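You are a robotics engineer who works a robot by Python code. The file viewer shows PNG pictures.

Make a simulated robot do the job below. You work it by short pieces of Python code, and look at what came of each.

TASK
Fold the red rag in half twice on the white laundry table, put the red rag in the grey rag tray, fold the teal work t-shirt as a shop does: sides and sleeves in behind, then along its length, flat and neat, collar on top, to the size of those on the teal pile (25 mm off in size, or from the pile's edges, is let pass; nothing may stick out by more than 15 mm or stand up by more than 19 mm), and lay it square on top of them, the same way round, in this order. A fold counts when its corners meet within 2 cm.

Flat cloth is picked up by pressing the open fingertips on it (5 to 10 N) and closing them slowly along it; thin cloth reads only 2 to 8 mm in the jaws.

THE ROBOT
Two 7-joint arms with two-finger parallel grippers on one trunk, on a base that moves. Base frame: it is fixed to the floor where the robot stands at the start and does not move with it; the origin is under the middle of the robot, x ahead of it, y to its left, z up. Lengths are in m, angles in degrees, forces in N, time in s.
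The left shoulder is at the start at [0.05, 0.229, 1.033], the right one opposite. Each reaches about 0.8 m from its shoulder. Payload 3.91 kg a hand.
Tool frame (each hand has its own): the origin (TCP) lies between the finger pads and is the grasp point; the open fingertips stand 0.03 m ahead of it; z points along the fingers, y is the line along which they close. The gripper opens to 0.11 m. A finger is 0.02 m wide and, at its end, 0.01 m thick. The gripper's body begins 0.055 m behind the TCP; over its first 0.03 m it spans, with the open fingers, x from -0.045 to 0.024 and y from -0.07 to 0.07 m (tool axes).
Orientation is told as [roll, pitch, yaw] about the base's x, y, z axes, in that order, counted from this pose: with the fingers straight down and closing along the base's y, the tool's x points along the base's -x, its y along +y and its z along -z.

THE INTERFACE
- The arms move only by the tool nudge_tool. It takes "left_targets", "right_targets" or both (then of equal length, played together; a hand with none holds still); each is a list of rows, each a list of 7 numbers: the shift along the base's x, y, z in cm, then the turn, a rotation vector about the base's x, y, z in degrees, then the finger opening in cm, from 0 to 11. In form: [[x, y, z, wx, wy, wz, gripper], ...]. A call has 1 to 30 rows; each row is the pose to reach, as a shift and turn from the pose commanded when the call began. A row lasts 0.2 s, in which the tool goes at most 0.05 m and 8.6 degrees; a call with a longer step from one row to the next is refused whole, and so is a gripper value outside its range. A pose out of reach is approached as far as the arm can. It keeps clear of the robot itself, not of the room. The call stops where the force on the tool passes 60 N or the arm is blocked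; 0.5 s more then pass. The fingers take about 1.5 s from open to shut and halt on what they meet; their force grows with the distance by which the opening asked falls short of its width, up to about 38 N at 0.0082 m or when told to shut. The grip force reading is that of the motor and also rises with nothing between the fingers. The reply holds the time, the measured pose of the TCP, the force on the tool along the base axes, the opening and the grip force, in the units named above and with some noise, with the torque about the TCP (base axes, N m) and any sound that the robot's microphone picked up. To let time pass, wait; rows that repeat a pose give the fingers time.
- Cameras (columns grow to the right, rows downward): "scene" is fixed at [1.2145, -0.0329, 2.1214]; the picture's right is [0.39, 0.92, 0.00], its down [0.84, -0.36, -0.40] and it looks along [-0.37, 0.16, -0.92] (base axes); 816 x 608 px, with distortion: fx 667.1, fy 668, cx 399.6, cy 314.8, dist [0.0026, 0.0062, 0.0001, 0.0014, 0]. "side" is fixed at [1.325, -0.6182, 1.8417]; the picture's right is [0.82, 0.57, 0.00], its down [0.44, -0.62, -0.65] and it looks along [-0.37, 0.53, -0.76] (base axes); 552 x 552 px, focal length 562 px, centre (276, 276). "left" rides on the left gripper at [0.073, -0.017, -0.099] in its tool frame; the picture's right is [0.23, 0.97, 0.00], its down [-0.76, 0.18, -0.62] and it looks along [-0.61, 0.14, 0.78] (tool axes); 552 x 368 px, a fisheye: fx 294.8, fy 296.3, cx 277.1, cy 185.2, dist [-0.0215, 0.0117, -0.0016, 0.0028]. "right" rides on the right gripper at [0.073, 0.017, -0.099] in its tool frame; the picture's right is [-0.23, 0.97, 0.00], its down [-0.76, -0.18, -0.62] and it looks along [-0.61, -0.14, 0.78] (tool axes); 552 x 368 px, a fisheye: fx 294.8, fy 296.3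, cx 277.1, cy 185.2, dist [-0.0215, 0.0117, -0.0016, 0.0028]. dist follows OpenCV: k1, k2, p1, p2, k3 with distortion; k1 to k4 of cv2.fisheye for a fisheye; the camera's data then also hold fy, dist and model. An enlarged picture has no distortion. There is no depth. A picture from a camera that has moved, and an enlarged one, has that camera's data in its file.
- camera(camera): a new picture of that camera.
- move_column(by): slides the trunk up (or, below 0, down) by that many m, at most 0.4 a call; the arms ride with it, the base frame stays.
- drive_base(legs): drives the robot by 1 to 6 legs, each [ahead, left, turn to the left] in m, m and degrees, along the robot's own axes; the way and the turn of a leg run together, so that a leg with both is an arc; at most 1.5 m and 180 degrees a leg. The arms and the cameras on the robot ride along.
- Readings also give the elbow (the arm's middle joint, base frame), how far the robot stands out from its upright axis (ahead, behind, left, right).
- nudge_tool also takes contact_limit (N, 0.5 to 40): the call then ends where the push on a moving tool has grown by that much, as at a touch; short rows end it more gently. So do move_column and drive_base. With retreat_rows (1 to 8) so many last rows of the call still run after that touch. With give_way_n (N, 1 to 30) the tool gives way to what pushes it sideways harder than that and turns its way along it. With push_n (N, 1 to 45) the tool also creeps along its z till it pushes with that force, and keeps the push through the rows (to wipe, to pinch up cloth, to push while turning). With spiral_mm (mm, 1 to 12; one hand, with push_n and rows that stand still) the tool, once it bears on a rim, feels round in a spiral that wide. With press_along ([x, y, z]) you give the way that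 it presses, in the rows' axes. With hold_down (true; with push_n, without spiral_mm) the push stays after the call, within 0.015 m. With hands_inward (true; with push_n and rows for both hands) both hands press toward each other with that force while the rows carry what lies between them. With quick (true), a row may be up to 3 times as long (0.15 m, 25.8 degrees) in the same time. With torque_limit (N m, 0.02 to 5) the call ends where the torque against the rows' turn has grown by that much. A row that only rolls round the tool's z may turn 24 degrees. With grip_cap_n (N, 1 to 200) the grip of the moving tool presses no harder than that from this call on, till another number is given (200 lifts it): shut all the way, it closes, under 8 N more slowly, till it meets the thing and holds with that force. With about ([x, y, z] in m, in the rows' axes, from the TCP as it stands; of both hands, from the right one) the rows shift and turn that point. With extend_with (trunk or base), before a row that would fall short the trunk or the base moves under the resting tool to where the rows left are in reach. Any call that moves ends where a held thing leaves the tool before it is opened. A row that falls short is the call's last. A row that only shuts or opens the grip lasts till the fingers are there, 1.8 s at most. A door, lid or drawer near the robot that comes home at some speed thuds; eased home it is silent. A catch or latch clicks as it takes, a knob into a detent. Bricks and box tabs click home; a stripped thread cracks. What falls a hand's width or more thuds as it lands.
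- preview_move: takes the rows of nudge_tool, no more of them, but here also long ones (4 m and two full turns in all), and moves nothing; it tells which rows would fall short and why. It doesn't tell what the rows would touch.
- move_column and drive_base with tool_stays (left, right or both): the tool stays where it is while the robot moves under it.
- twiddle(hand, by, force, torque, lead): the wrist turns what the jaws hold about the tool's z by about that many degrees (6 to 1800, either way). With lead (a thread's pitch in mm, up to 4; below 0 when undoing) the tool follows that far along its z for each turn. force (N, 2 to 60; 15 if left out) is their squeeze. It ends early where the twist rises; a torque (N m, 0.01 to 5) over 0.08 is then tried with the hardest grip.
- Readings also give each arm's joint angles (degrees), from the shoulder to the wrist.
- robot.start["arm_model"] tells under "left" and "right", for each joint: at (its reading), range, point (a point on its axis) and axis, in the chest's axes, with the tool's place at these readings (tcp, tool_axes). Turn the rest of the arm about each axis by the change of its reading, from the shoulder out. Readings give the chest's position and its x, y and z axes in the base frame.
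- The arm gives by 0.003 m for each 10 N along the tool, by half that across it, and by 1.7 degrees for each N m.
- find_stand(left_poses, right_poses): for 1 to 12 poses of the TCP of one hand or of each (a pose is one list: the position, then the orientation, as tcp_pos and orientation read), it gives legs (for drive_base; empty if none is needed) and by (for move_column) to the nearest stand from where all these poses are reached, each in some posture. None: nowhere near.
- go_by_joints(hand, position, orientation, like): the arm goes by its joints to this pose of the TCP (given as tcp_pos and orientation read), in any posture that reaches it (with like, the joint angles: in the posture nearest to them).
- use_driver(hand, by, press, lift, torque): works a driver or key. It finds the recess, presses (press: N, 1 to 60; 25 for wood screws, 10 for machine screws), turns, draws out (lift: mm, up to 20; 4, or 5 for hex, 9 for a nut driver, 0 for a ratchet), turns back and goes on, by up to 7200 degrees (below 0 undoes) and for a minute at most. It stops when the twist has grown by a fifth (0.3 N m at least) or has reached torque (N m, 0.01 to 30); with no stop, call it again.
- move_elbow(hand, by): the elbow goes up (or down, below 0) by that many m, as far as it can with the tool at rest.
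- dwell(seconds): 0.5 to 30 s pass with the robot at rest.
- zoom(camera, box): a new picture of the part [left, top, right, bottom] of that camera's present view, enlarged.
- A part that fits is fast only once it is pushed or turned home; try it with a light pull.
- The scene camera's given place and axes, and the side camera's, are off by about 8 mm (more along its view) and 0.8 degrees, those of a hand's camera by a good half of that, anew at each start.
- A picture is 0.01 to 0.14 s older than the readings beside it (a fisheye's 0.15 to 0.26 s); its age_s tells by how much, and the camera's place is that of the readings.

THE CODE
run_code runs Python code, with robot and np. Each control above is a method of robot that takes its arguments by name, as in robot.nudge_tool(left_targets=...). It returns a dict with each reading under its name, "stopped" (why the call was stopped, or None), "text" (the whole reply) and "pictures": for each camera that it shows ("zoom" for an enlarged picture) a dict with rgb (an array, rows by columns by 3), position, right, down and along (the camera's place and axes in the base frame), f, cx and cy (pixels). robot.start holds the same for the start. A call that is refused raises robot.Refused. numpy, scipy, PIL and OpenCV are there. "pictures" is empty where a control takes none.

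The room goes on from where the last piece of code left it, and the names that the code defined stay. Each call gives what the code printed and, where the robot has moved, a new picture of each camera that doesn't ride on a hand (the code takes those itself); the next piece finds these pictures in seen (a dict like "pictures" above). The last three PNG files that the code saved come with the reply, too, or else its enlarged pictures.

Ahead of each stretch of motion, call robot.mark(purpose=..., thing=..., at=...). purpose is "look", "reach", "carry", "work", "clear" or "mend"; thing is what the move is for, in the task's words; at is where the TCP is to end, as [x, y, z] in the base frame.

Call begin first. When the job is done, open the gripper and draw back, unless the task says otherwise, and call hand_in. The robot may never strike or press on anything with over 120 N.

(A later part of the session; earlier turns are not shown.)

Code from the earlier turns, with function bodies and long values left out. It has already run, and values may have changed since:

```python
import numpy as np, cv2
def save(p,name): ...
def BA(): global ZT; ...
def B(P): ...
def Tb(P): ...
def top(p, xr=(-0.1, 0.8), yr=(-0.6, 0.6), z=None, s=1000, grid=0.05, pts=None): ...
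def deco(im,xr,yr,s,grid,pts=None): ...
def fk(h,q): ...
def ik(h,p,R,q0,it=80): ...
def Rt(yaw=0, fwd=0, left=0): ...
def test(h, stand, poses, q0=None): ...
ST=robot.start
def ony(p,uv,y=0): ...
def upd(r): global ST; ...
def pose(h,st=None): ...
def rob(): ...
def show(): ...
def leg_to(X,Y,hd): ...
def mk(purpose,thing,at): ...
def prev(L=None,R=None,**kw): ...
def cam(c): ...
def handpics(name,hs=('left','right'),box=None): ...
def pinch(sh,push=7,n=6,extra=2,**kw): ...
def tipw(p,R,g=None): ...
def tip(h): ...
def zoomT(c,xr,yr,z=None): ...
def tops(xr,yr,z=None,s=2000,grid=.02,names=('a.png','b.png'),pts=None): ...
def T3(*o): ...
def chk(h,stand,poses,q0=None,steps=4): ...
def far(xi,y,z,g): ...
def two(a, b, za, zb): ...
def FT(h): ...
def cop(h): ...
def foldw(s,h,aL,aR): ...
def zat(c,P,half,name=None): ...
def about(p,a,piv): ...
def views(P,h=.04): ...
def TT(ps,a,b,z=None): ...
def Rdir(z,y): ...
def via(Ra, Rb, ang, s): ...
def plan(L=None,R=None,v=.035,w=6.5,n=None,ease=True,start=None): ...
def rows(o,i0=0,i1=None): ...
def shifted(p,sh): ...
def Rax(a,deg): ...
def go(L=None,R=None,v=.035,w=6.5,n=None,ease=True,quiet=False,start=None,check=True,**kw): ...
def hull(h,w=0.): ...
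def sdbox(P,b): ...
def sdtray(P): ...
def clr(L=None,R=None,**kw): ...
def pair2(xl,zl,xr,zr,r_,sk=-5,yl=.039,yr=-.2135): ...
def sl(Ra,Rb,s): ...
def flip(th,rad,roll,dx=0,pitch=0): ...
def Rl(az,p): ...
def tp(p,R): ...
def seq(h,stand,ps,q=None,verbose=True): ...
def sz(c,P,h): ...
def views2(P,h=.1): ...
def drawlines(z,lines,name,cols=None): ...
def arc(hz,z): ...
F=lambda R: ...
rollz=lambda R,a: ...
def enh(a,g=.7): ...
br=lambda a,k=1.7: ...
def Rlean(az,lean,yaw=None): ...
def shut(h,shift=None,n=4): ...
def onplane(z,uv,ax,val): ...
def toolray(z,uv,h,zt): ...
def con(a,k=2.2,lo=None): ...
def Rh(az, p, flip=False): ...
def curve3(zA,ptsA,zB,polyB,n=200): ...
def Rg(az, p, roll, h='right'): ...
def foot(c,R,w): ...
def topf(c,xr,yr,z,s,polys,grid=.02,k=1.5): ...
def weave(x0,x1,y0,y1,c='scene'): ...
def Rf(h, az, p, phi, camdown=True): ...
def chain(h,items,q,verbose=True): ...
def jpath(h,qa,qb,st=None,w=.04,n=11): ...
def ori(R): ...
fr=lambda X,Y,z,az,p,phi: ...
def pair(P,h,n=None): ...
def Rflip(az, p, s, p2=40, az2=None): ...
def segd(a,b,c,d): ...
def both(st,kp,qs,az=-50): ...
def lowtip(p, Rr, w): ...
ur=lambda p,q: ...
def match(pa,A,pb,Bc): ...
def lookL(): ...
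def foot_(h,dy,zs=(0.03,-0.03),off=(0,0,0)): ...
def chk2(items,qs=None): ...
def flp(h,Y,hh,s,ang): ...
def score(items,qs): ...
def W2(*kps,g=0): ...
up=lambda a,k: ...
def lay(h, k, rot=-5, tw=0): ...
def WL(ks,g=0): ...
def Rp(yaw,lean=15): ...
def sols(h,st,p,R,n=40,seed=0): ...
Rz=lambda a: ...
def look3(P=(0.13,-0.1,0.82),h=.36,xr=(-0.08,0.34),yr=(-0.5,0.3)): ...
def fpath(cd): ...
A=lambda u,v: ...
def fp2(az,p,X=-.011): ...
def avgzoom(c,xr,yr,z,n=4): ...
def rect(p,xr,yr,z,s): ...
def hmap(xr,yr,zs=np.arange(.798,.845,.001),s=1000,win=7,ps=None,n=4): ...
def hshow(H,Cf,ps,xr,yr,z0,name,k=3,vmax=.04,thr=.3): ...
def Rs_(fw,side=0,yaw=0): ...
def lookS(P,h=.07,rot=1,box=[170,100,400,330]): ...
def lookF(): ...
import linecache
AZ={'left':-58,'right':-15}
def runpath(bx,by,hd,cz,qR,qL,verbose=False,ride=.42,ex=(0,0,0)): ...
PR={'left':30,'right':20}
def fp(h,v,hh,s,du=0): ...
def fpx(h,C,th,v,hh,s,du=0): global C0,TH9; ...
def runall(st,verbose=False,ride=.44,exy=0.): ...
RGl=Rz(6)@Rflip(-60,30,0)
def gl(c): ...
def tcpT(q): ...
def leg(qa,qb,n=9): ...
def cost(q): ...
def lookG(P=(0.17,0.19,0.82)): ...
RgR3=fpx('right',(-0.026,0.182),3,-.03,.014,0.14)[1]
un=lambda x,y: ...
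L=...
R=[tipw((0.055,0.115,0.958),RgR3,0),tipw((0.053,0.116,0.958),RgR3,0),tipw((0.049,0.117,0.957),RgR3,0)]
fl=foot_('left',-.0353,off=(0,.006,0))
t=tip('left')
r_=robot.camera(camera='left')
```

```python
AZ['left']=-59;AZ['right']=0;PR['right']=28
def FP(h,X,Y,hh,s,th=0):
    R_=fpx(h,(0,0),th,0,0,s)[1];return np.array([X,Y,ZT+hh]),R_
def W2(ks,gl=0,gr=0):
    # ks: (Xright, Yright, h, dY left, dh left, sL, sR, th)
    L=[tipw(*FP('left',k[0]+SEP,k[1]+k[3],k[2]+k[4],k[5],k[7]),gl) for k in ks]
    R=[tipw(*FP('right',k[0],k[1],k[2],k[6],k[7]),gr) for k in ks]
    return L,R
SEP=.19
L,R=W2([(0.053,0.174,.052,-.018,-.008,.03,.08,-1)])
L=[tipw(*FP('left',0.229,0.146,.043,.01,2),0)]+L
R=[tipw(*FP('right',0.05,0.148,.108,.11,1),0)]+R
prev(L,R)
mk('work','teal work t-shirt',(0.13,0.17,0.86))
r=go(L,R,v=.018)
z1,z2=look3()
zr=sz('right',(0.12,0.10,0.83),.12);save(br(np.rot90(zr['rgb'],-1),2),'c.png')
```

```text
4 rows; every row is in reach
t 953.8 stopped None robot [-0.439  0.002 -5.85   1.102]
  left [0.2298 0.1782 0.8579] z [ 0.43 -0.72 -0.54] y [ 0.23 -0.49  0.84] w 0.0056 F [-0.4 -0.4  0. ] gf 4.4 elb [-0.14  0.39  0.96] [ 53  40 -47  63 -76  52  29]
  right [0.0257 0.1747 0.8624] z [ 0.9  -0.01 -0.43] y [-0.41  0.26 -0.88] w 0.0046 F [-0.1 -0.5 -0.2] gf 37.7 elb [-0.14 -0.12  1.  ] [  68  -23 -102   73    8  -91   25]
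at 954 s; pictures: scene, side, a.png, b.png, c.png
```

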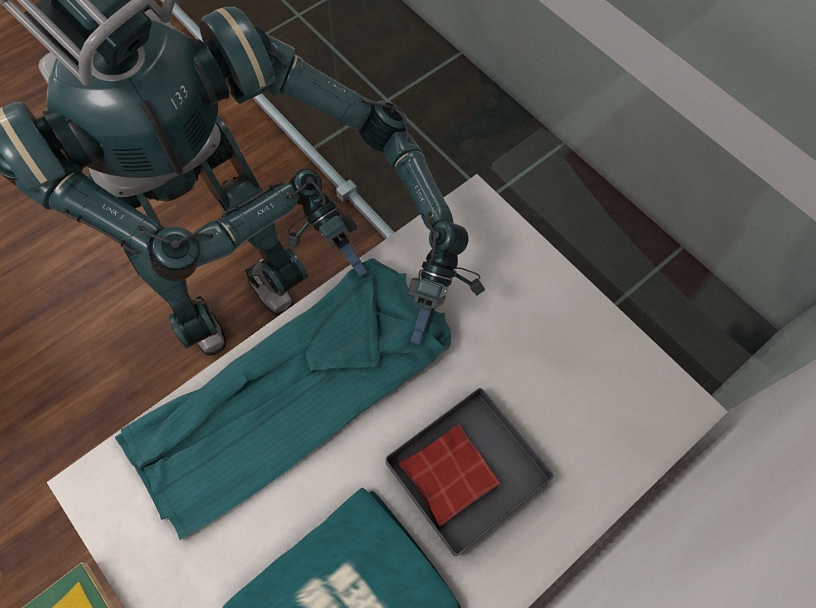

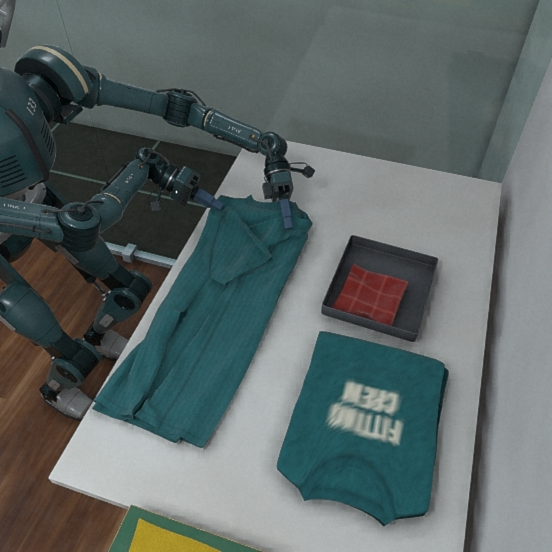

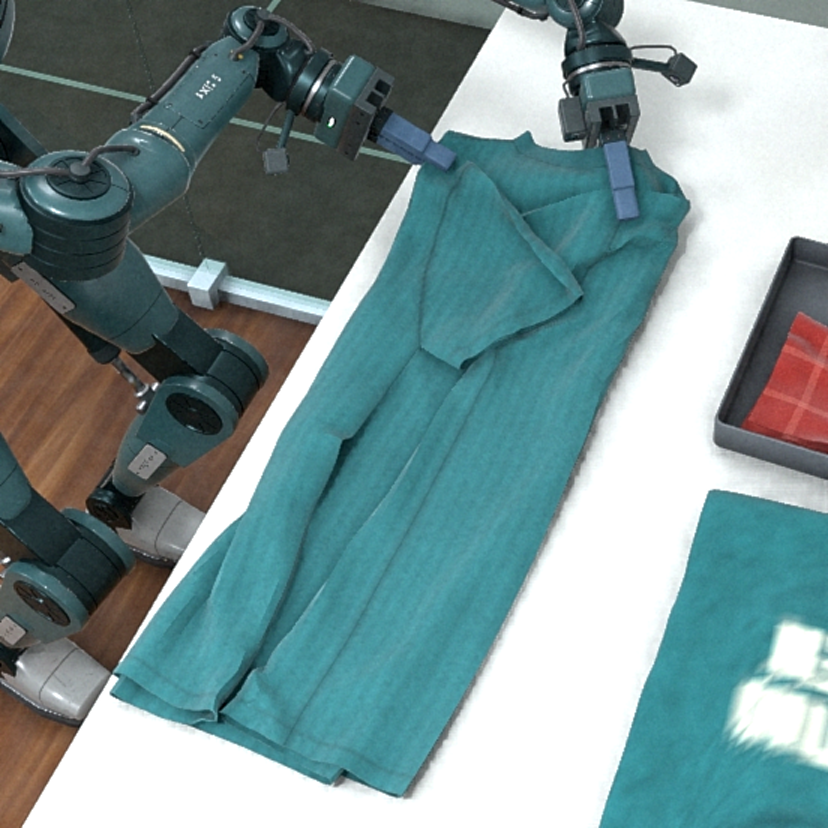

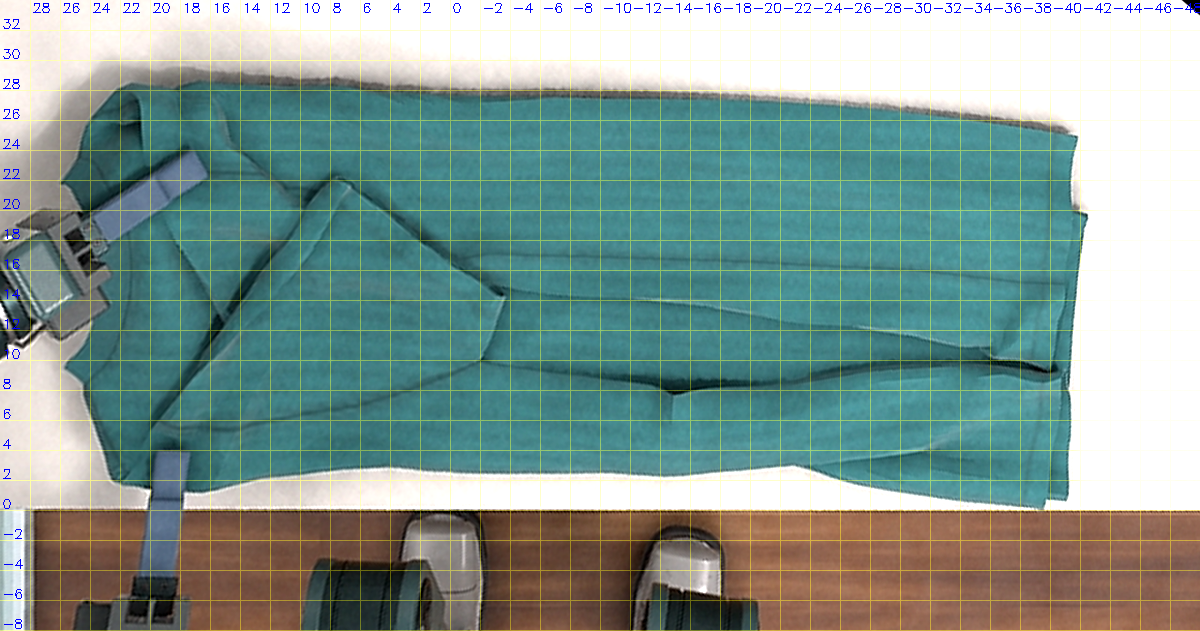

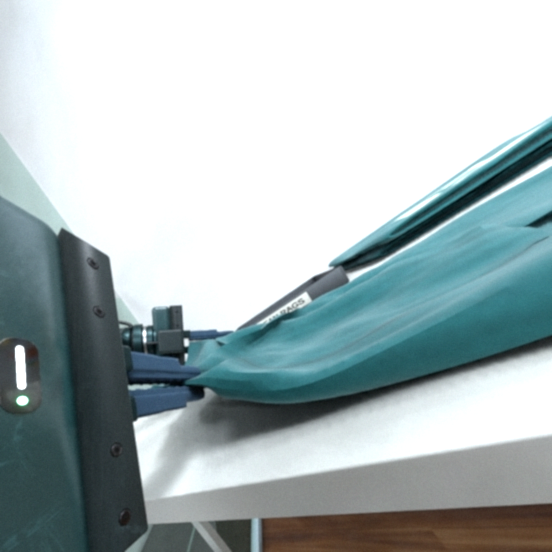

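```python
ks=sorted([k for k in linecache.cache if k.startswith('code')],key=lambda s:int(s[4:]))
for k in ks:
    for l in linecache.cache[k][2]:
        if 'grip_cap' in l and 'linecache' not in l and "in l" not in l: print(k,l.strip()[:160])
xr,yr=(-0.02,0.3),(-0.45,0.15)
H,Cf,ps=hmap(xr,yr,zs=np.arange(.798,.85,.001),win=5)
try: hshow(H,Cf,ps,xr,yr,ZT,'a.png',vmax=.05,k=2)
except Exception as e: print(e)
```

```text
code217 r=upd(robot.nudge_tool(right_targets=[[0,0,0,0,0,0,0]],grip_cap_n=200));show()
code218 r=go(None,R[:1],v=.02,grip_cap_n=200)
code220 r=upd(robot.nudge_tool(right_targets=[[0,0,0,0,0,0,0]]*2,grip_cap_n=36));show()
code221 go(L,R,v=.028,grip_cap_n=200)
at 954 s; pictures: a.png
```

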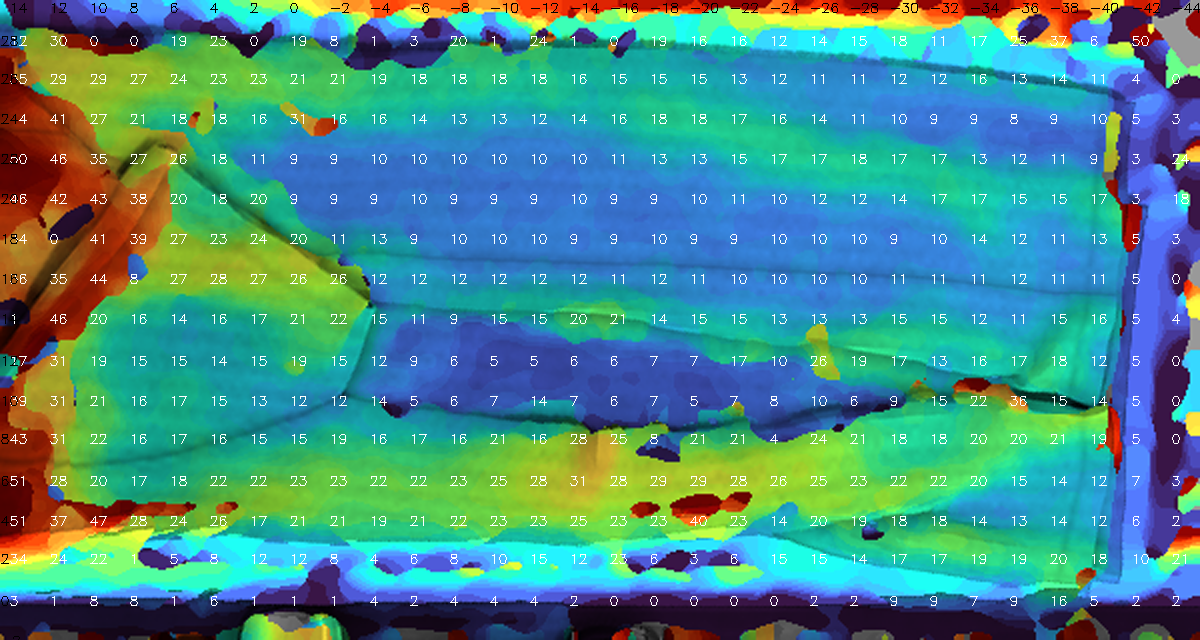

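```python
L,R=W2([(0.053,0.158,.062,-.014,-.012,.25,.28,-1),(0.053,0.128,.074,-.004,-.017,.45,.48,-1),(0.052,0.105,.076,.002,-.017,.53,.58,-1)])
prev(L,R);clr(L,R)
mk('work','teal work t-shirt',(0.13,0.10,0.88))
r=go(L,R,v=.016,w=6,grip_cap_n=36)
def lookR(P):
    z1=sz('side',P,.2);z2=sz('scene',P,.2)
    save(np.hstack([br(z2['rgb'][:552],1.7),br(z1['rgb'],1.7)]),'a.png')
    zz=zoomT('scene',(-0.06,0.34),(-0.52,0.22),.806);save(br(top(zz,(-0.06,0.34),(-0.52,0.22),0.806,1500,.02),1.6),'b.png')
    cr=cam('right');cl=cam('left');save(up(np.hstack([br(cr['rgb'][::-1,::-1],2),br(cl['rgb'],1.6)]),1.3),'c.png');return z1,z2,cr,cl
z1,z2,cr,cl=lookR((0.15,0.04,0.84))
```

```text
16 rows; every row is in reach
clear {'left': {'body-slab': 0.029, 'fing-slab': 0.035}, 'right': {}}
t 958.3 stopped None robot [-0.439  0.002 -5.85   1.102]
  left [0.2274 0.1056 0.8826] z [ 0.5   0.04 -0.86] y [-0.03 -1.   -0.06] w 0.0056 F [ 0.1 -0.1  0.1] gf 4.1 elb [-0.08  0.32  1.04] [  77   26  -78   72 -128   75   50]
  right [0.0234 0.105  0.8831] z [ 0.95 -0.02 -0.3 ] y [0.09 0.97 0.23] w 0.0046 F [ 0.1 -0.9 -0.5] gf 38.2 elb [-0.17 -0.19  0.91] [ 50  -9 -88  91 -22 -94  97]
at 958 s; pictures: scene, side, a.png, b.png, c.png
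```

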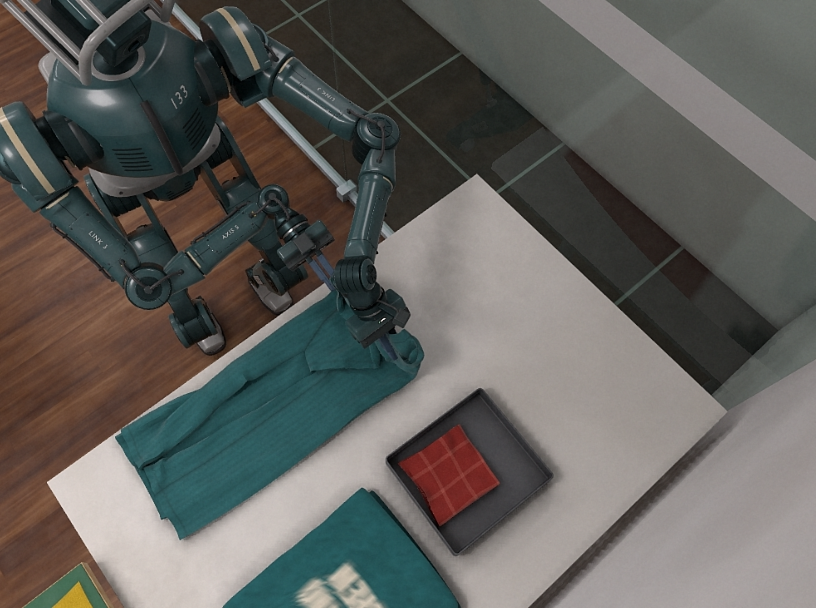

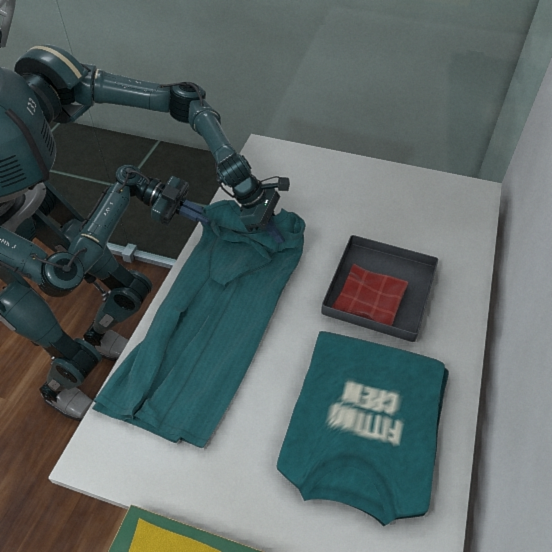

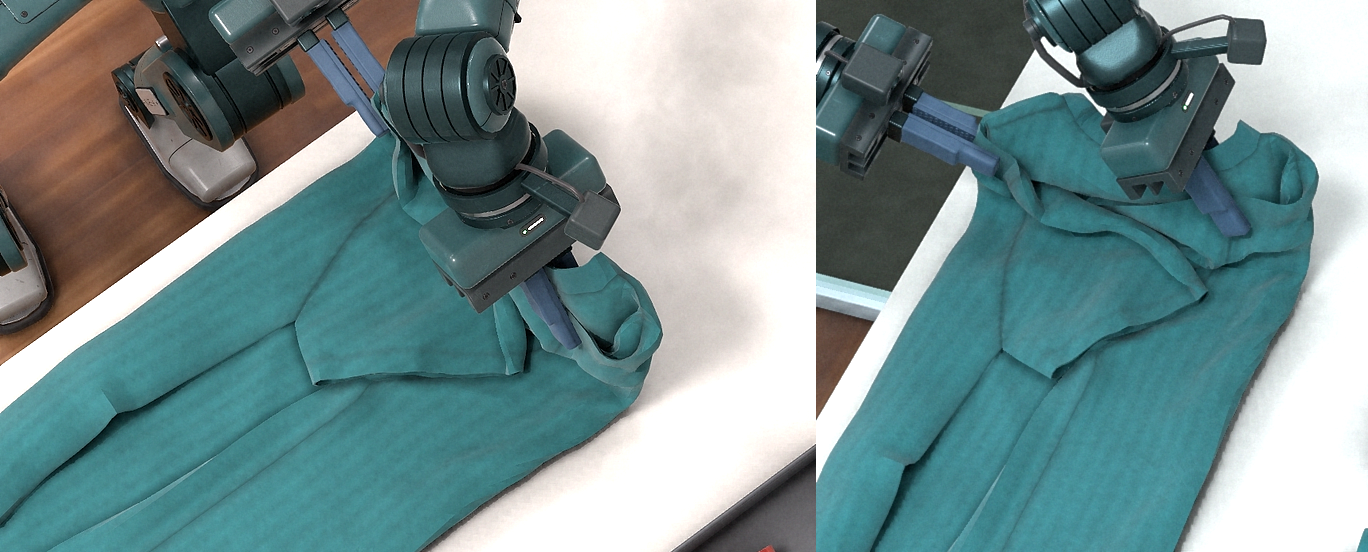

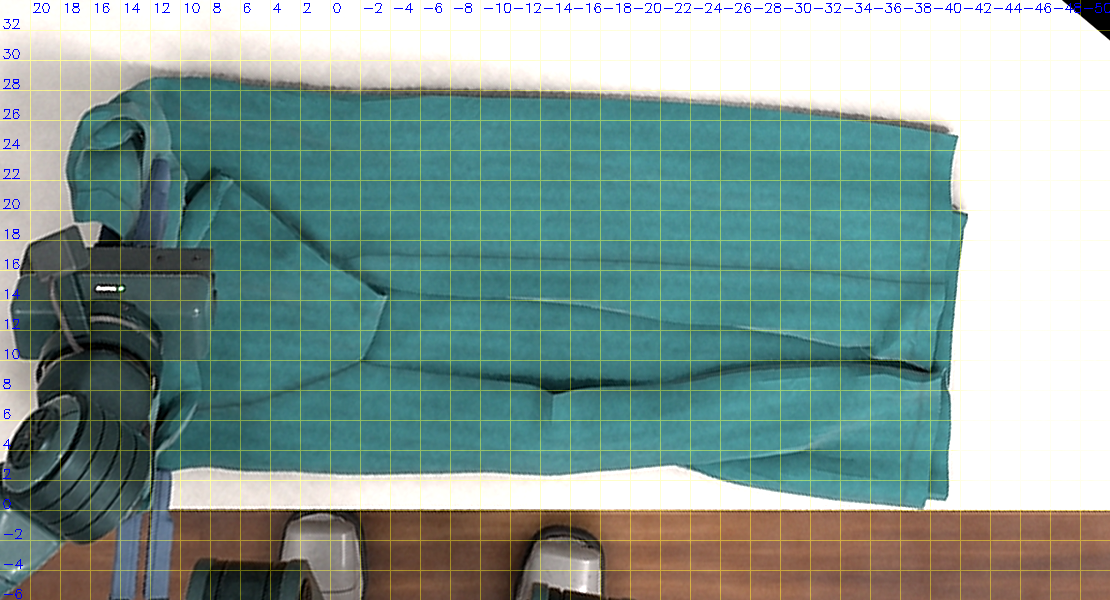

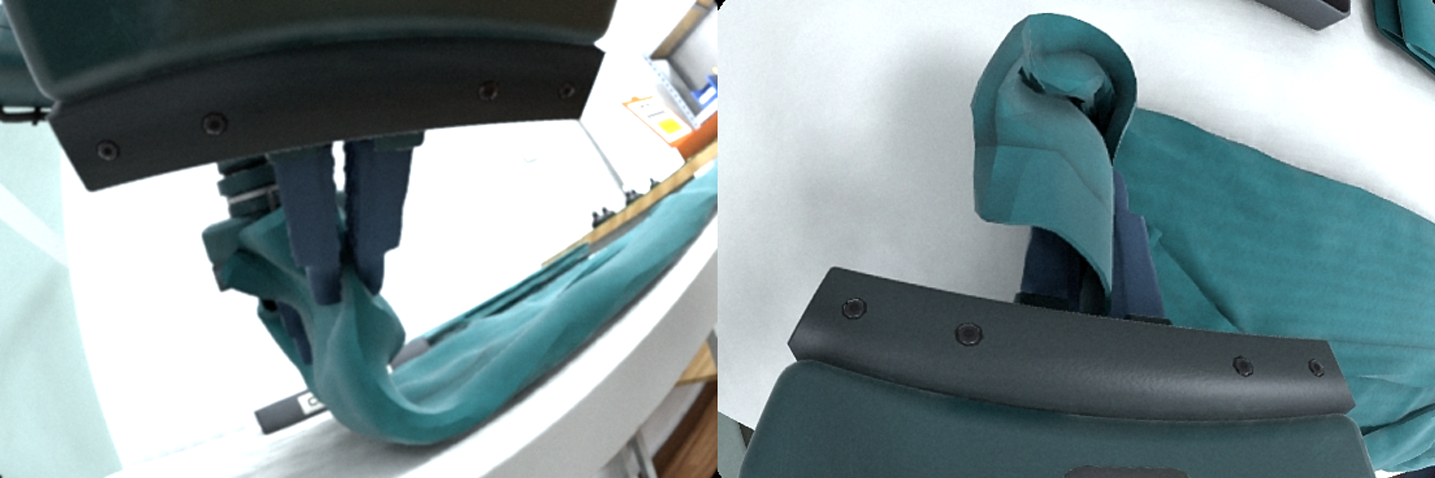

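```python
rb=rob()
mk('work','teal work t-shirt',(0.13,-0.055,0.88))
upd(robot.drive_base(legs=[leg_to(rb[0]-.003,rb[1]-.16,rb[2])]));show()
z1,z2,cr,cl=lookR((0.15,-0.04,0.84));print(tip('left'),tip('right'))
```

```text
t 960.4 stopped None robot [-0.44  -0.162 -5.75   1.102]
  left [ 0.2244 -0.0529  0.8828] z [ 0.5   0.04 -0.86] y [-0.03 -1.   -0.06] w 0.0056 F [-0.1  0.1 -0.1] gf 4.3 elb [-0.08  0.16  1.04] [  77   27  -78   72 -128   75   50]
  right [ 0.0208 -0.0545  0.8829] z [ 0.96 -0.02 -0.3 ] y [0.09 0.97 0.23] w 0.0046 F [ 0.  -0.3 -0.5] gf 37.7 elb [-0.17 -0.35  0.91] [ 51  -9 -88  91 -22 -94  97]
[ 0.2394 -0.0517  0.8569] [ 0.0494 -0.055   0.874 ]
at 960 s; pictures: scene, side, a.png, b.png, c.png
```

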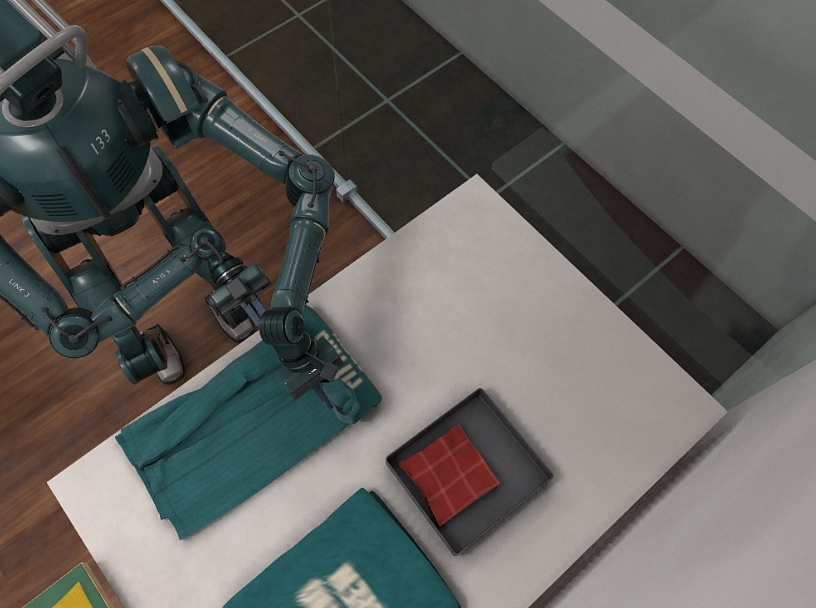

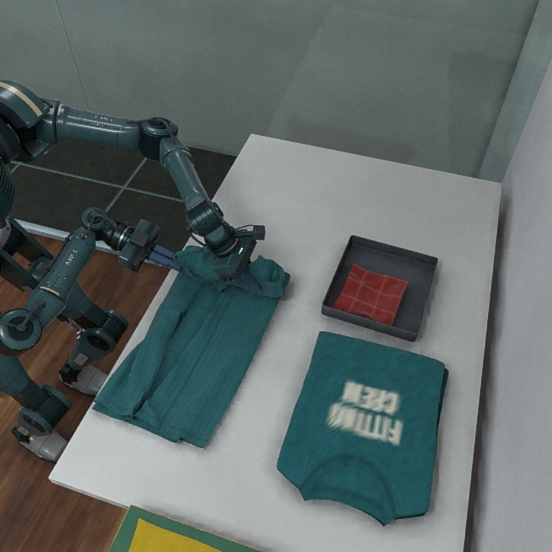

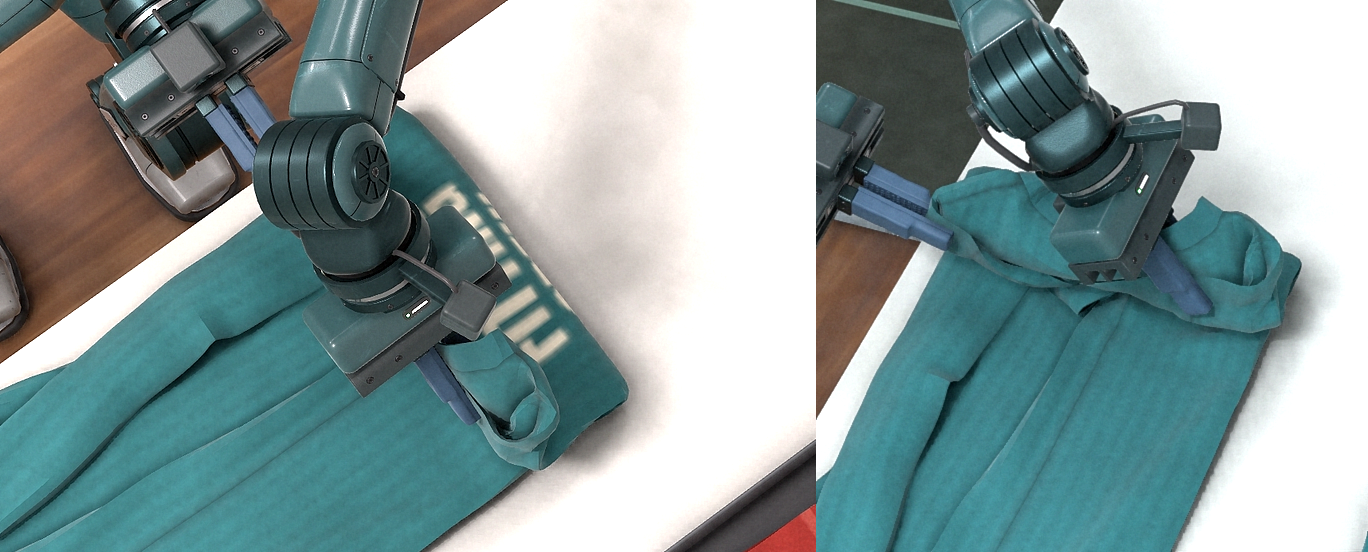

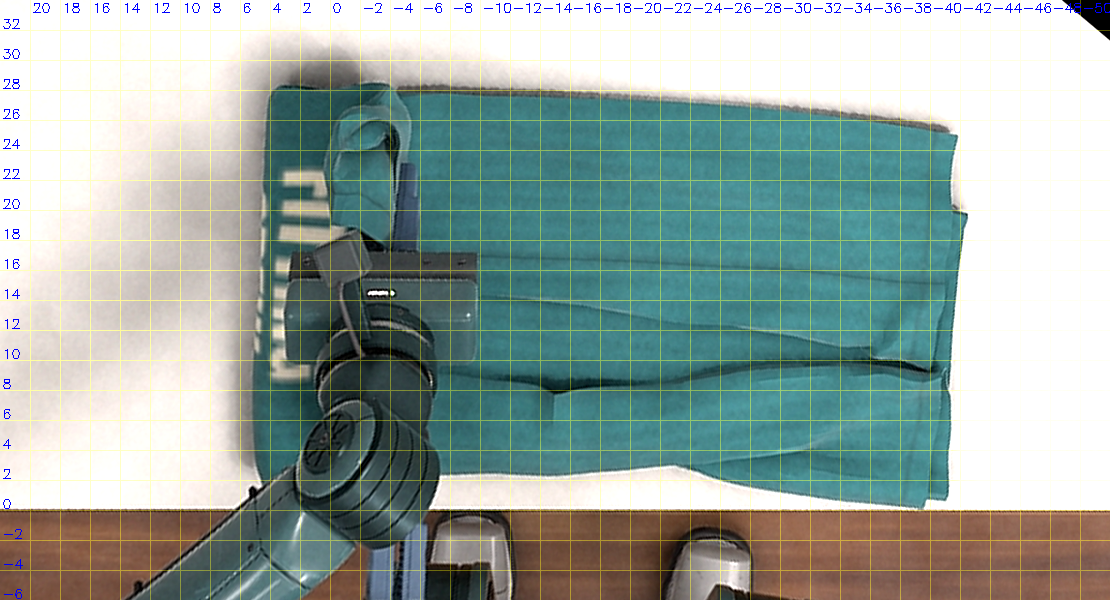

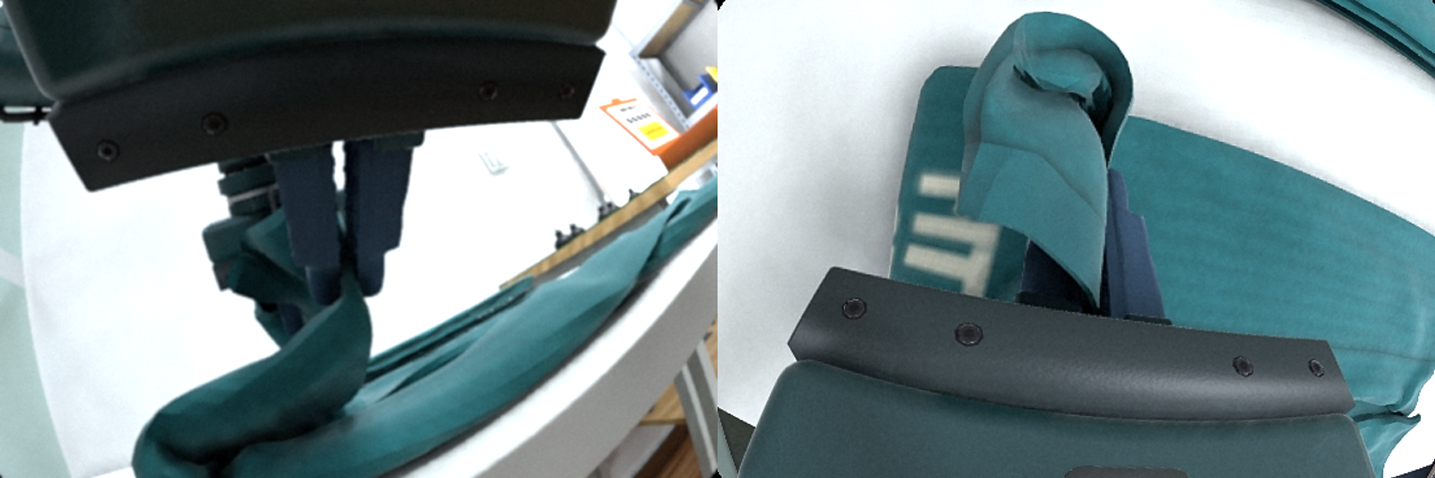

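```python
rb=rob()
mk('work','teal work t-shirt',(0.13,-0.195,0.88))
upd(robot.drive_base(legs=[leg_to(rb[0]-.004,rb[1]-.14,rb[2])]));show()
z1,z2,cr,cl=lookR((0.15,-0.15,0.84));print(tip('left'),tip('right'))
```

```text
t 962.5 stopped None robot [-0.444 -0.296 -5.35   1.102]
  left [ 0.2206 -0.1899  0.883 ] z [ 0.5   0.04 -0.86] y [-0.02 -1.   -0.06] w 0.0056 F [-0.3  0.2  0. ] gf 4.4 elb [-0.08  0.02  1.04] [  77   27  -78   72 -128   75   50]
  right [ 0.0172 -0.1921  0.8829] z [ 0.96 -0.02 -0.3 ] y [0.09 0.97 0.23] w 0.0046 F [-0.2 -0.4 -0.4] gf 38.0 elb [-0.18 -0.49  0.91] [ 51  -9 -88  91 -22 -94  97]
[ 0.2357 -0.1886  0.8571] [ 0.0459 -0.1925  0.874 ]
at 963 s; pictures: scene, side, a.png, b.png, c.png
```

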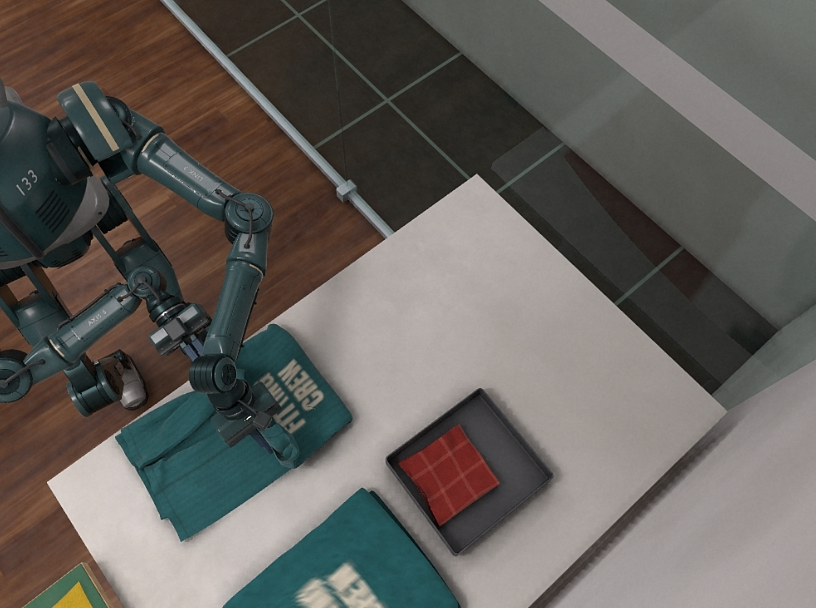

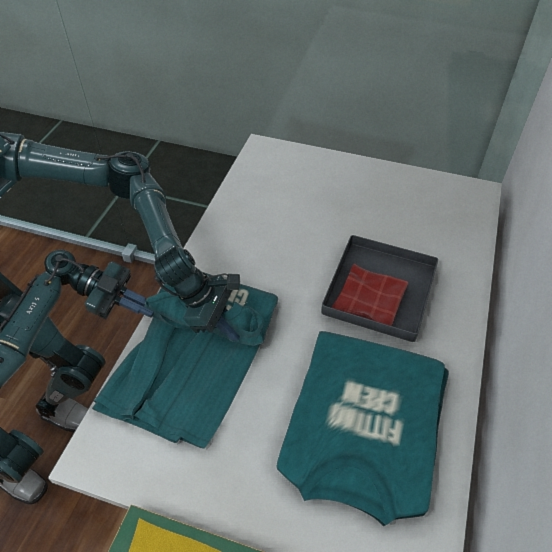

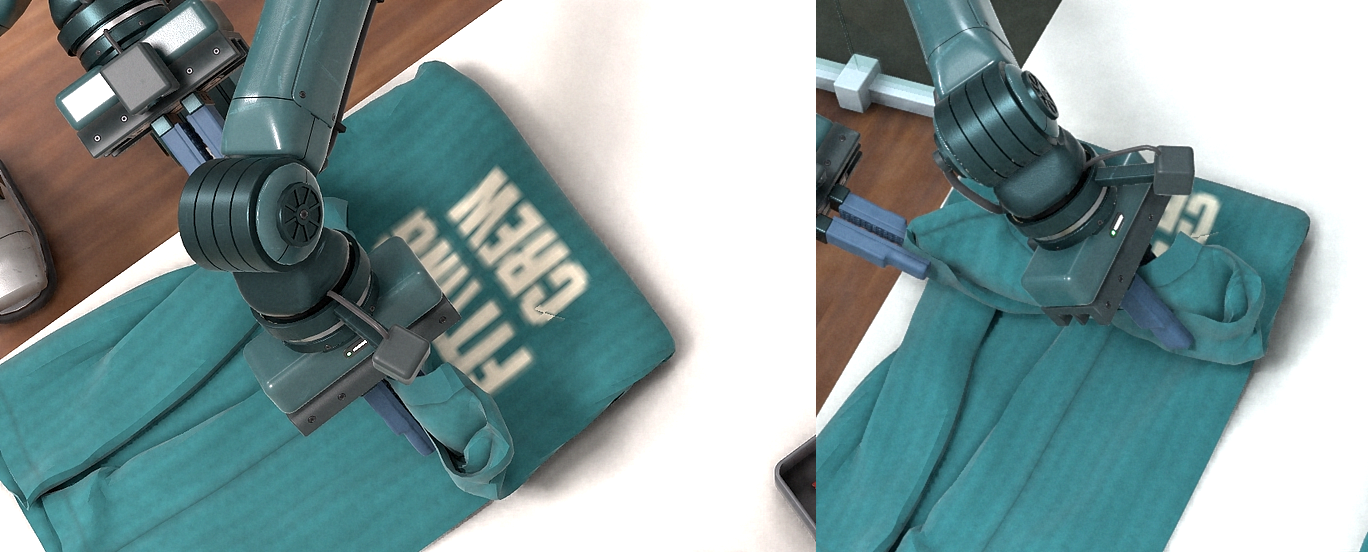

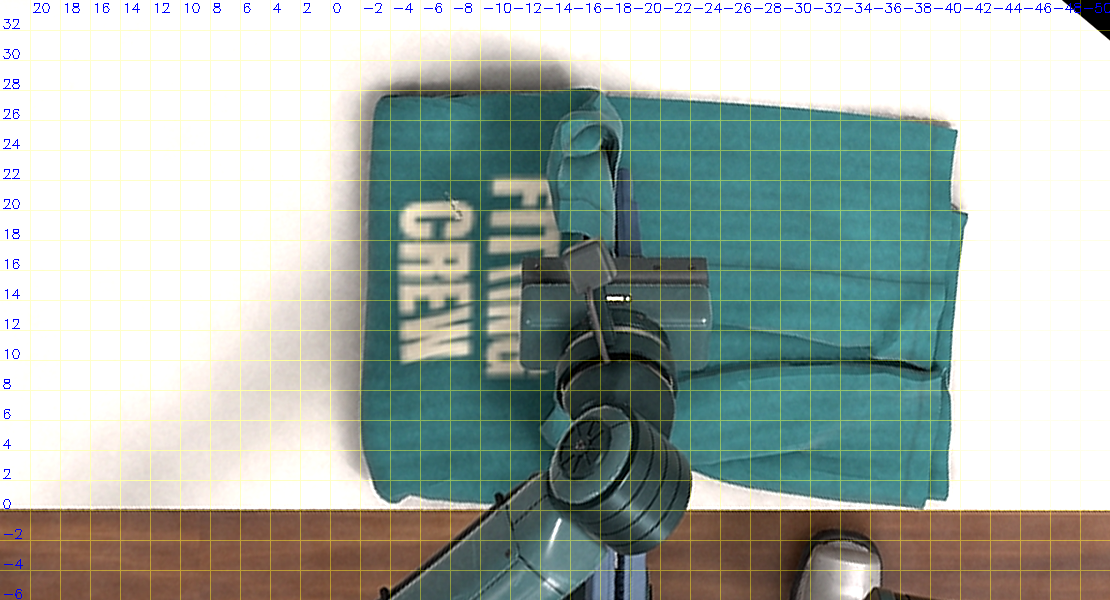

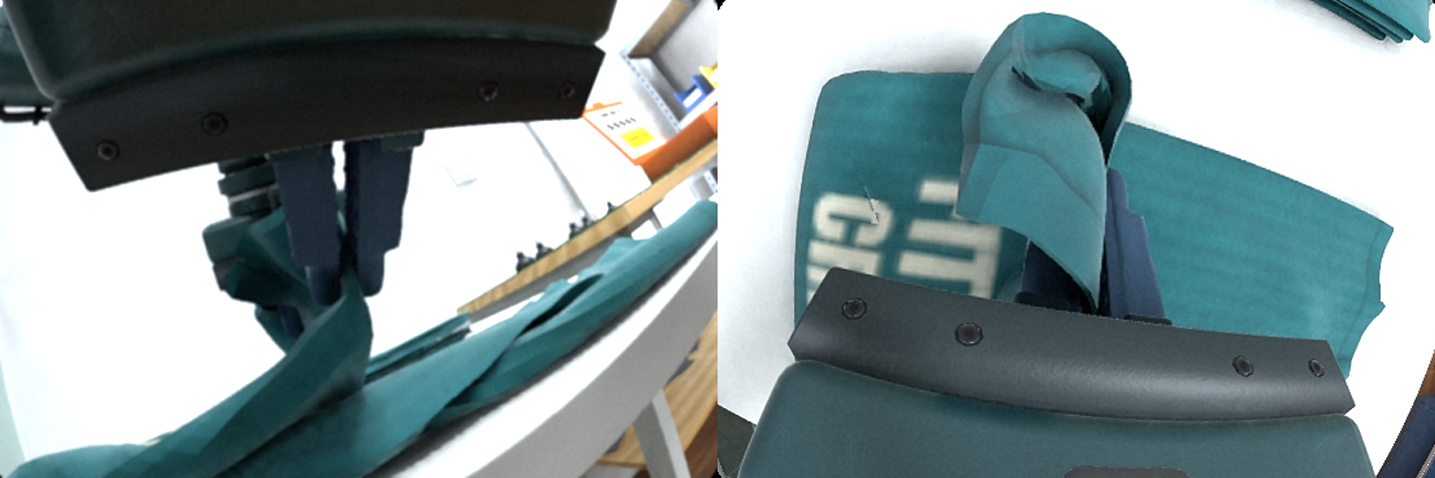

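```python
L,R=W2([(0.046,-0.203,.105,.006,-.016,.56,.62,-1)])
prev(L,R)
mk('work','teal work t-shirt',(0.13,-0.33,0.9))
r=go(L,R,v=.016,w=6,quiet=True)
rb=rob()
upd(robot.drive_base(legs=[leg_to(rb[0]-.004,rb[1]-.125,rb[2])]));show()
z1,z2,cr,cl=lookR((0.15,-0.24,0.84));print(tip('left'),tip('right'))
```

```text
2 rows; every row is in reach
t 966.0 stopped None robot [-0.448 -0.419 -5.25   1.102]
  left [ 0.2173 -0.3229  0.9129] z [ 0.49  0.08 -0.87] y [-0.05 -0.99 -0.12] w 0.0056 F [-0.2 -0.  -0.5] gf 3.7 elb [-0.08 -0.12  1.06] [  81   24  -79   71 -127   79   48]
  right [ 0.0139 -0.3263  0.9122] z [ 0.95 -0.02 -0.3 ] y [0.13 0.93 0.35] w 0.0046 F [ 0.  -0.6 -0.5] gf 37.9 elb [-0.18 -0.62  0.91] [ 50  -8 -83  96 -22 -96  99]
[ 0.2321 -0.3205  0.8869] [ 0.0424 -0.3268  0.9031]
at 966 s; pictures: scene, side, a.png, b.png, c.png
```

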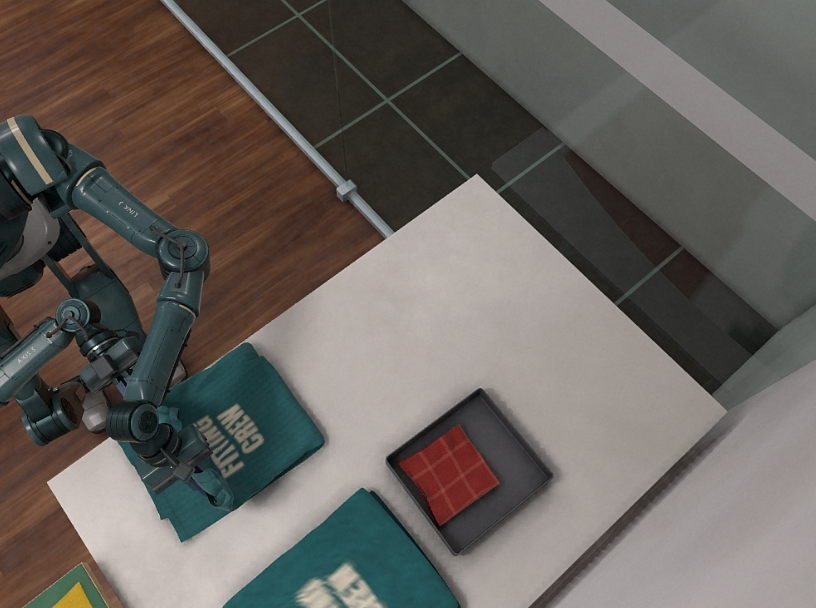

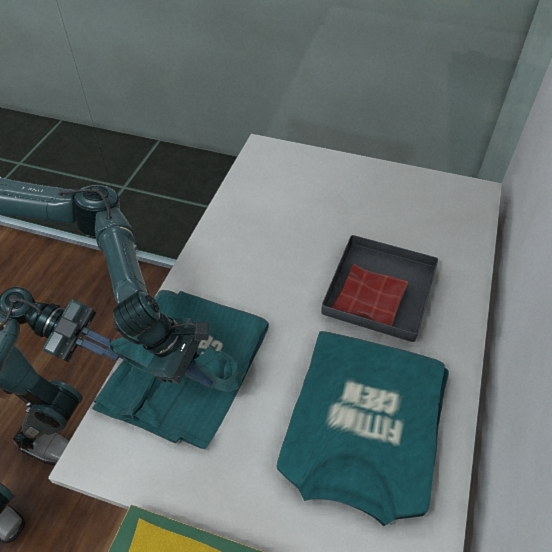

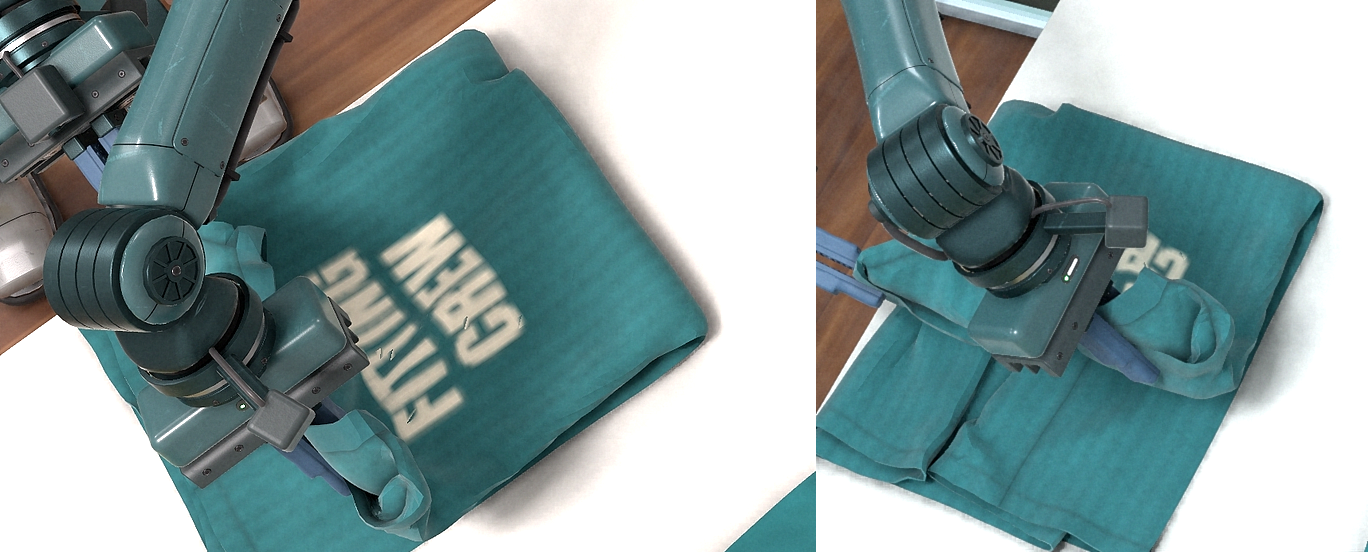

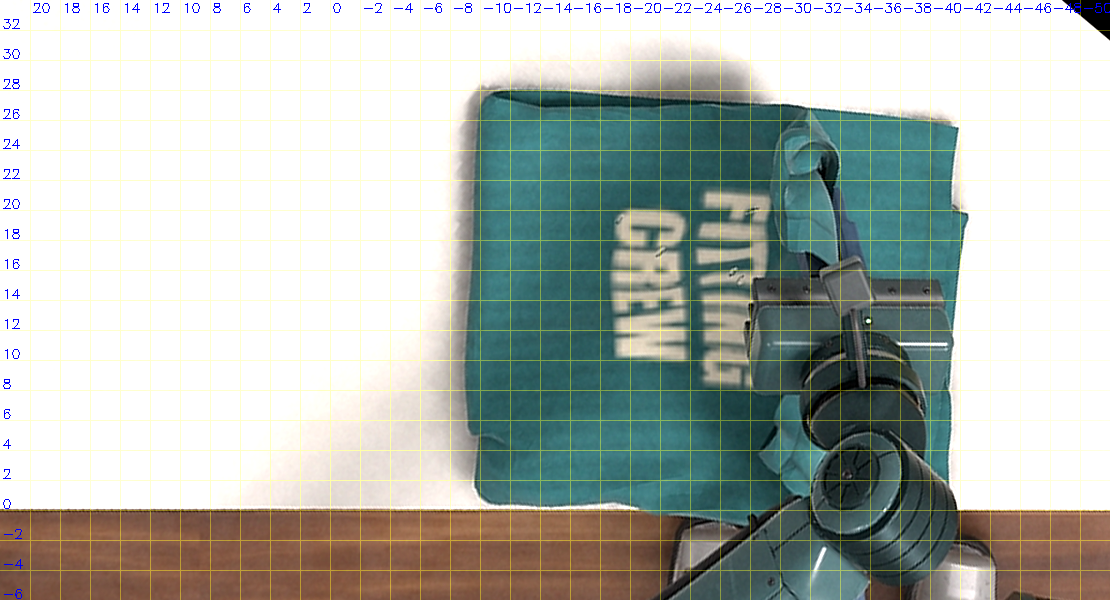

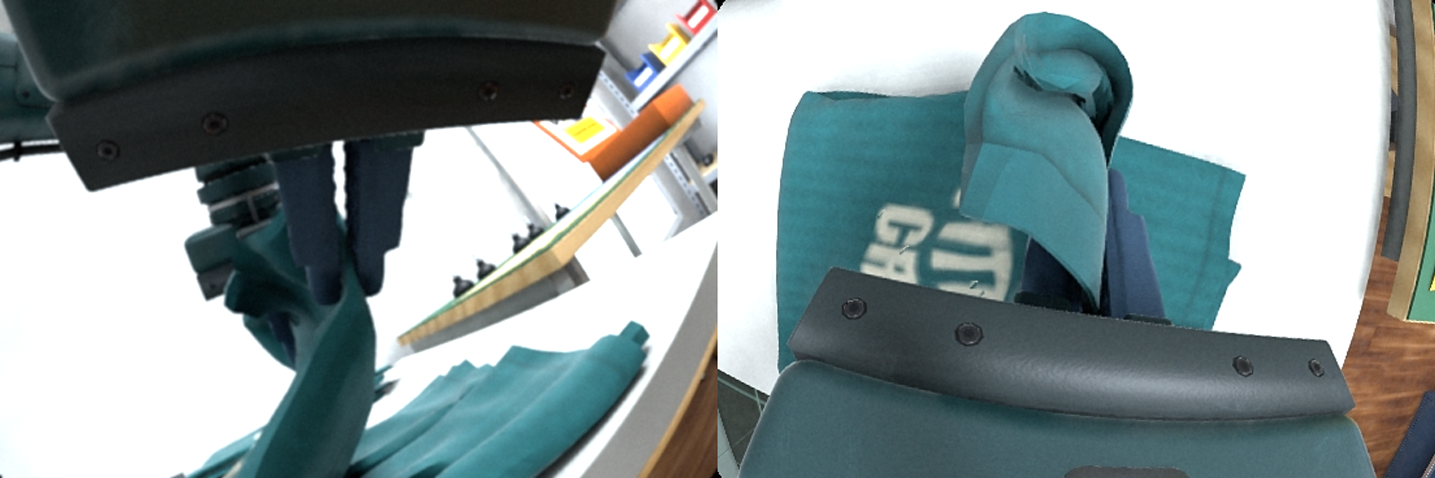

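```python
L,R=W2([(0.038,-0.358,.10,.010,-.014,.68,.76,-2),(0.034,-0.376,.072,.015,-.011,.80,.9,-2),(0.033,-0.383,.045,.018,-.008,.90,1.0,-2)])
prev(L,R);clr(L,R)
st=tuple(rob())
q=chain('right',[(st,w[0]+w[1][:,2]*.03,w[1]) for w in R],np.array(ST['right_joint angles'],float))
q=chain('left',[(st,w[0]+w[1][:,2]*.03,w[1]) for w in L],np.array(ST['left_joint angles'],float))
```

```text
13 rows; every row is in reach
clear {'left': {'fing-slab': 0.029}, 'right': {'fing-slab': 0.036}}
   [ 0.038 -0.358  0.898] err 0.0002 marg 19 [ 42.  -4. -76. 103. -27. -95. 115.] elb [-0.21 -0.63  0.88]
   [ 0.034 -0.376  0.87 ] err 0.0002 marg 21 [ 34.  -2. -70. 105. -29. -91. 135.] elb [-0.24 -0.64  0.85]
   [ 0.033 -0.383  0.843] err 0.0001 marg 20 [ 28.  -3. -65. 104. -30. -87. 149.] elb [-0.27 -0.63  0.83]
   [ 0.228 -0.348  0.884] err 0.0 marg 29 [  84.   13.  -84.   61. -129.   86.   41.] elb [-0.07 -0.17  1.07]
   [ 0.224 -0.361  0.859] err 0.0 marg 26 [  83.    3.  -91.   49. -131.   89.   34.] elb [-0.07 -0.23  1.06]
   [ 0.223 -0.365  0.835] err 0.0001 marg 16 [  81.   -7.  -97.   35. -134.   89.   26.] elb [-0.08 -0.28  1.05]
at 966 s; pictures: scene, side
```

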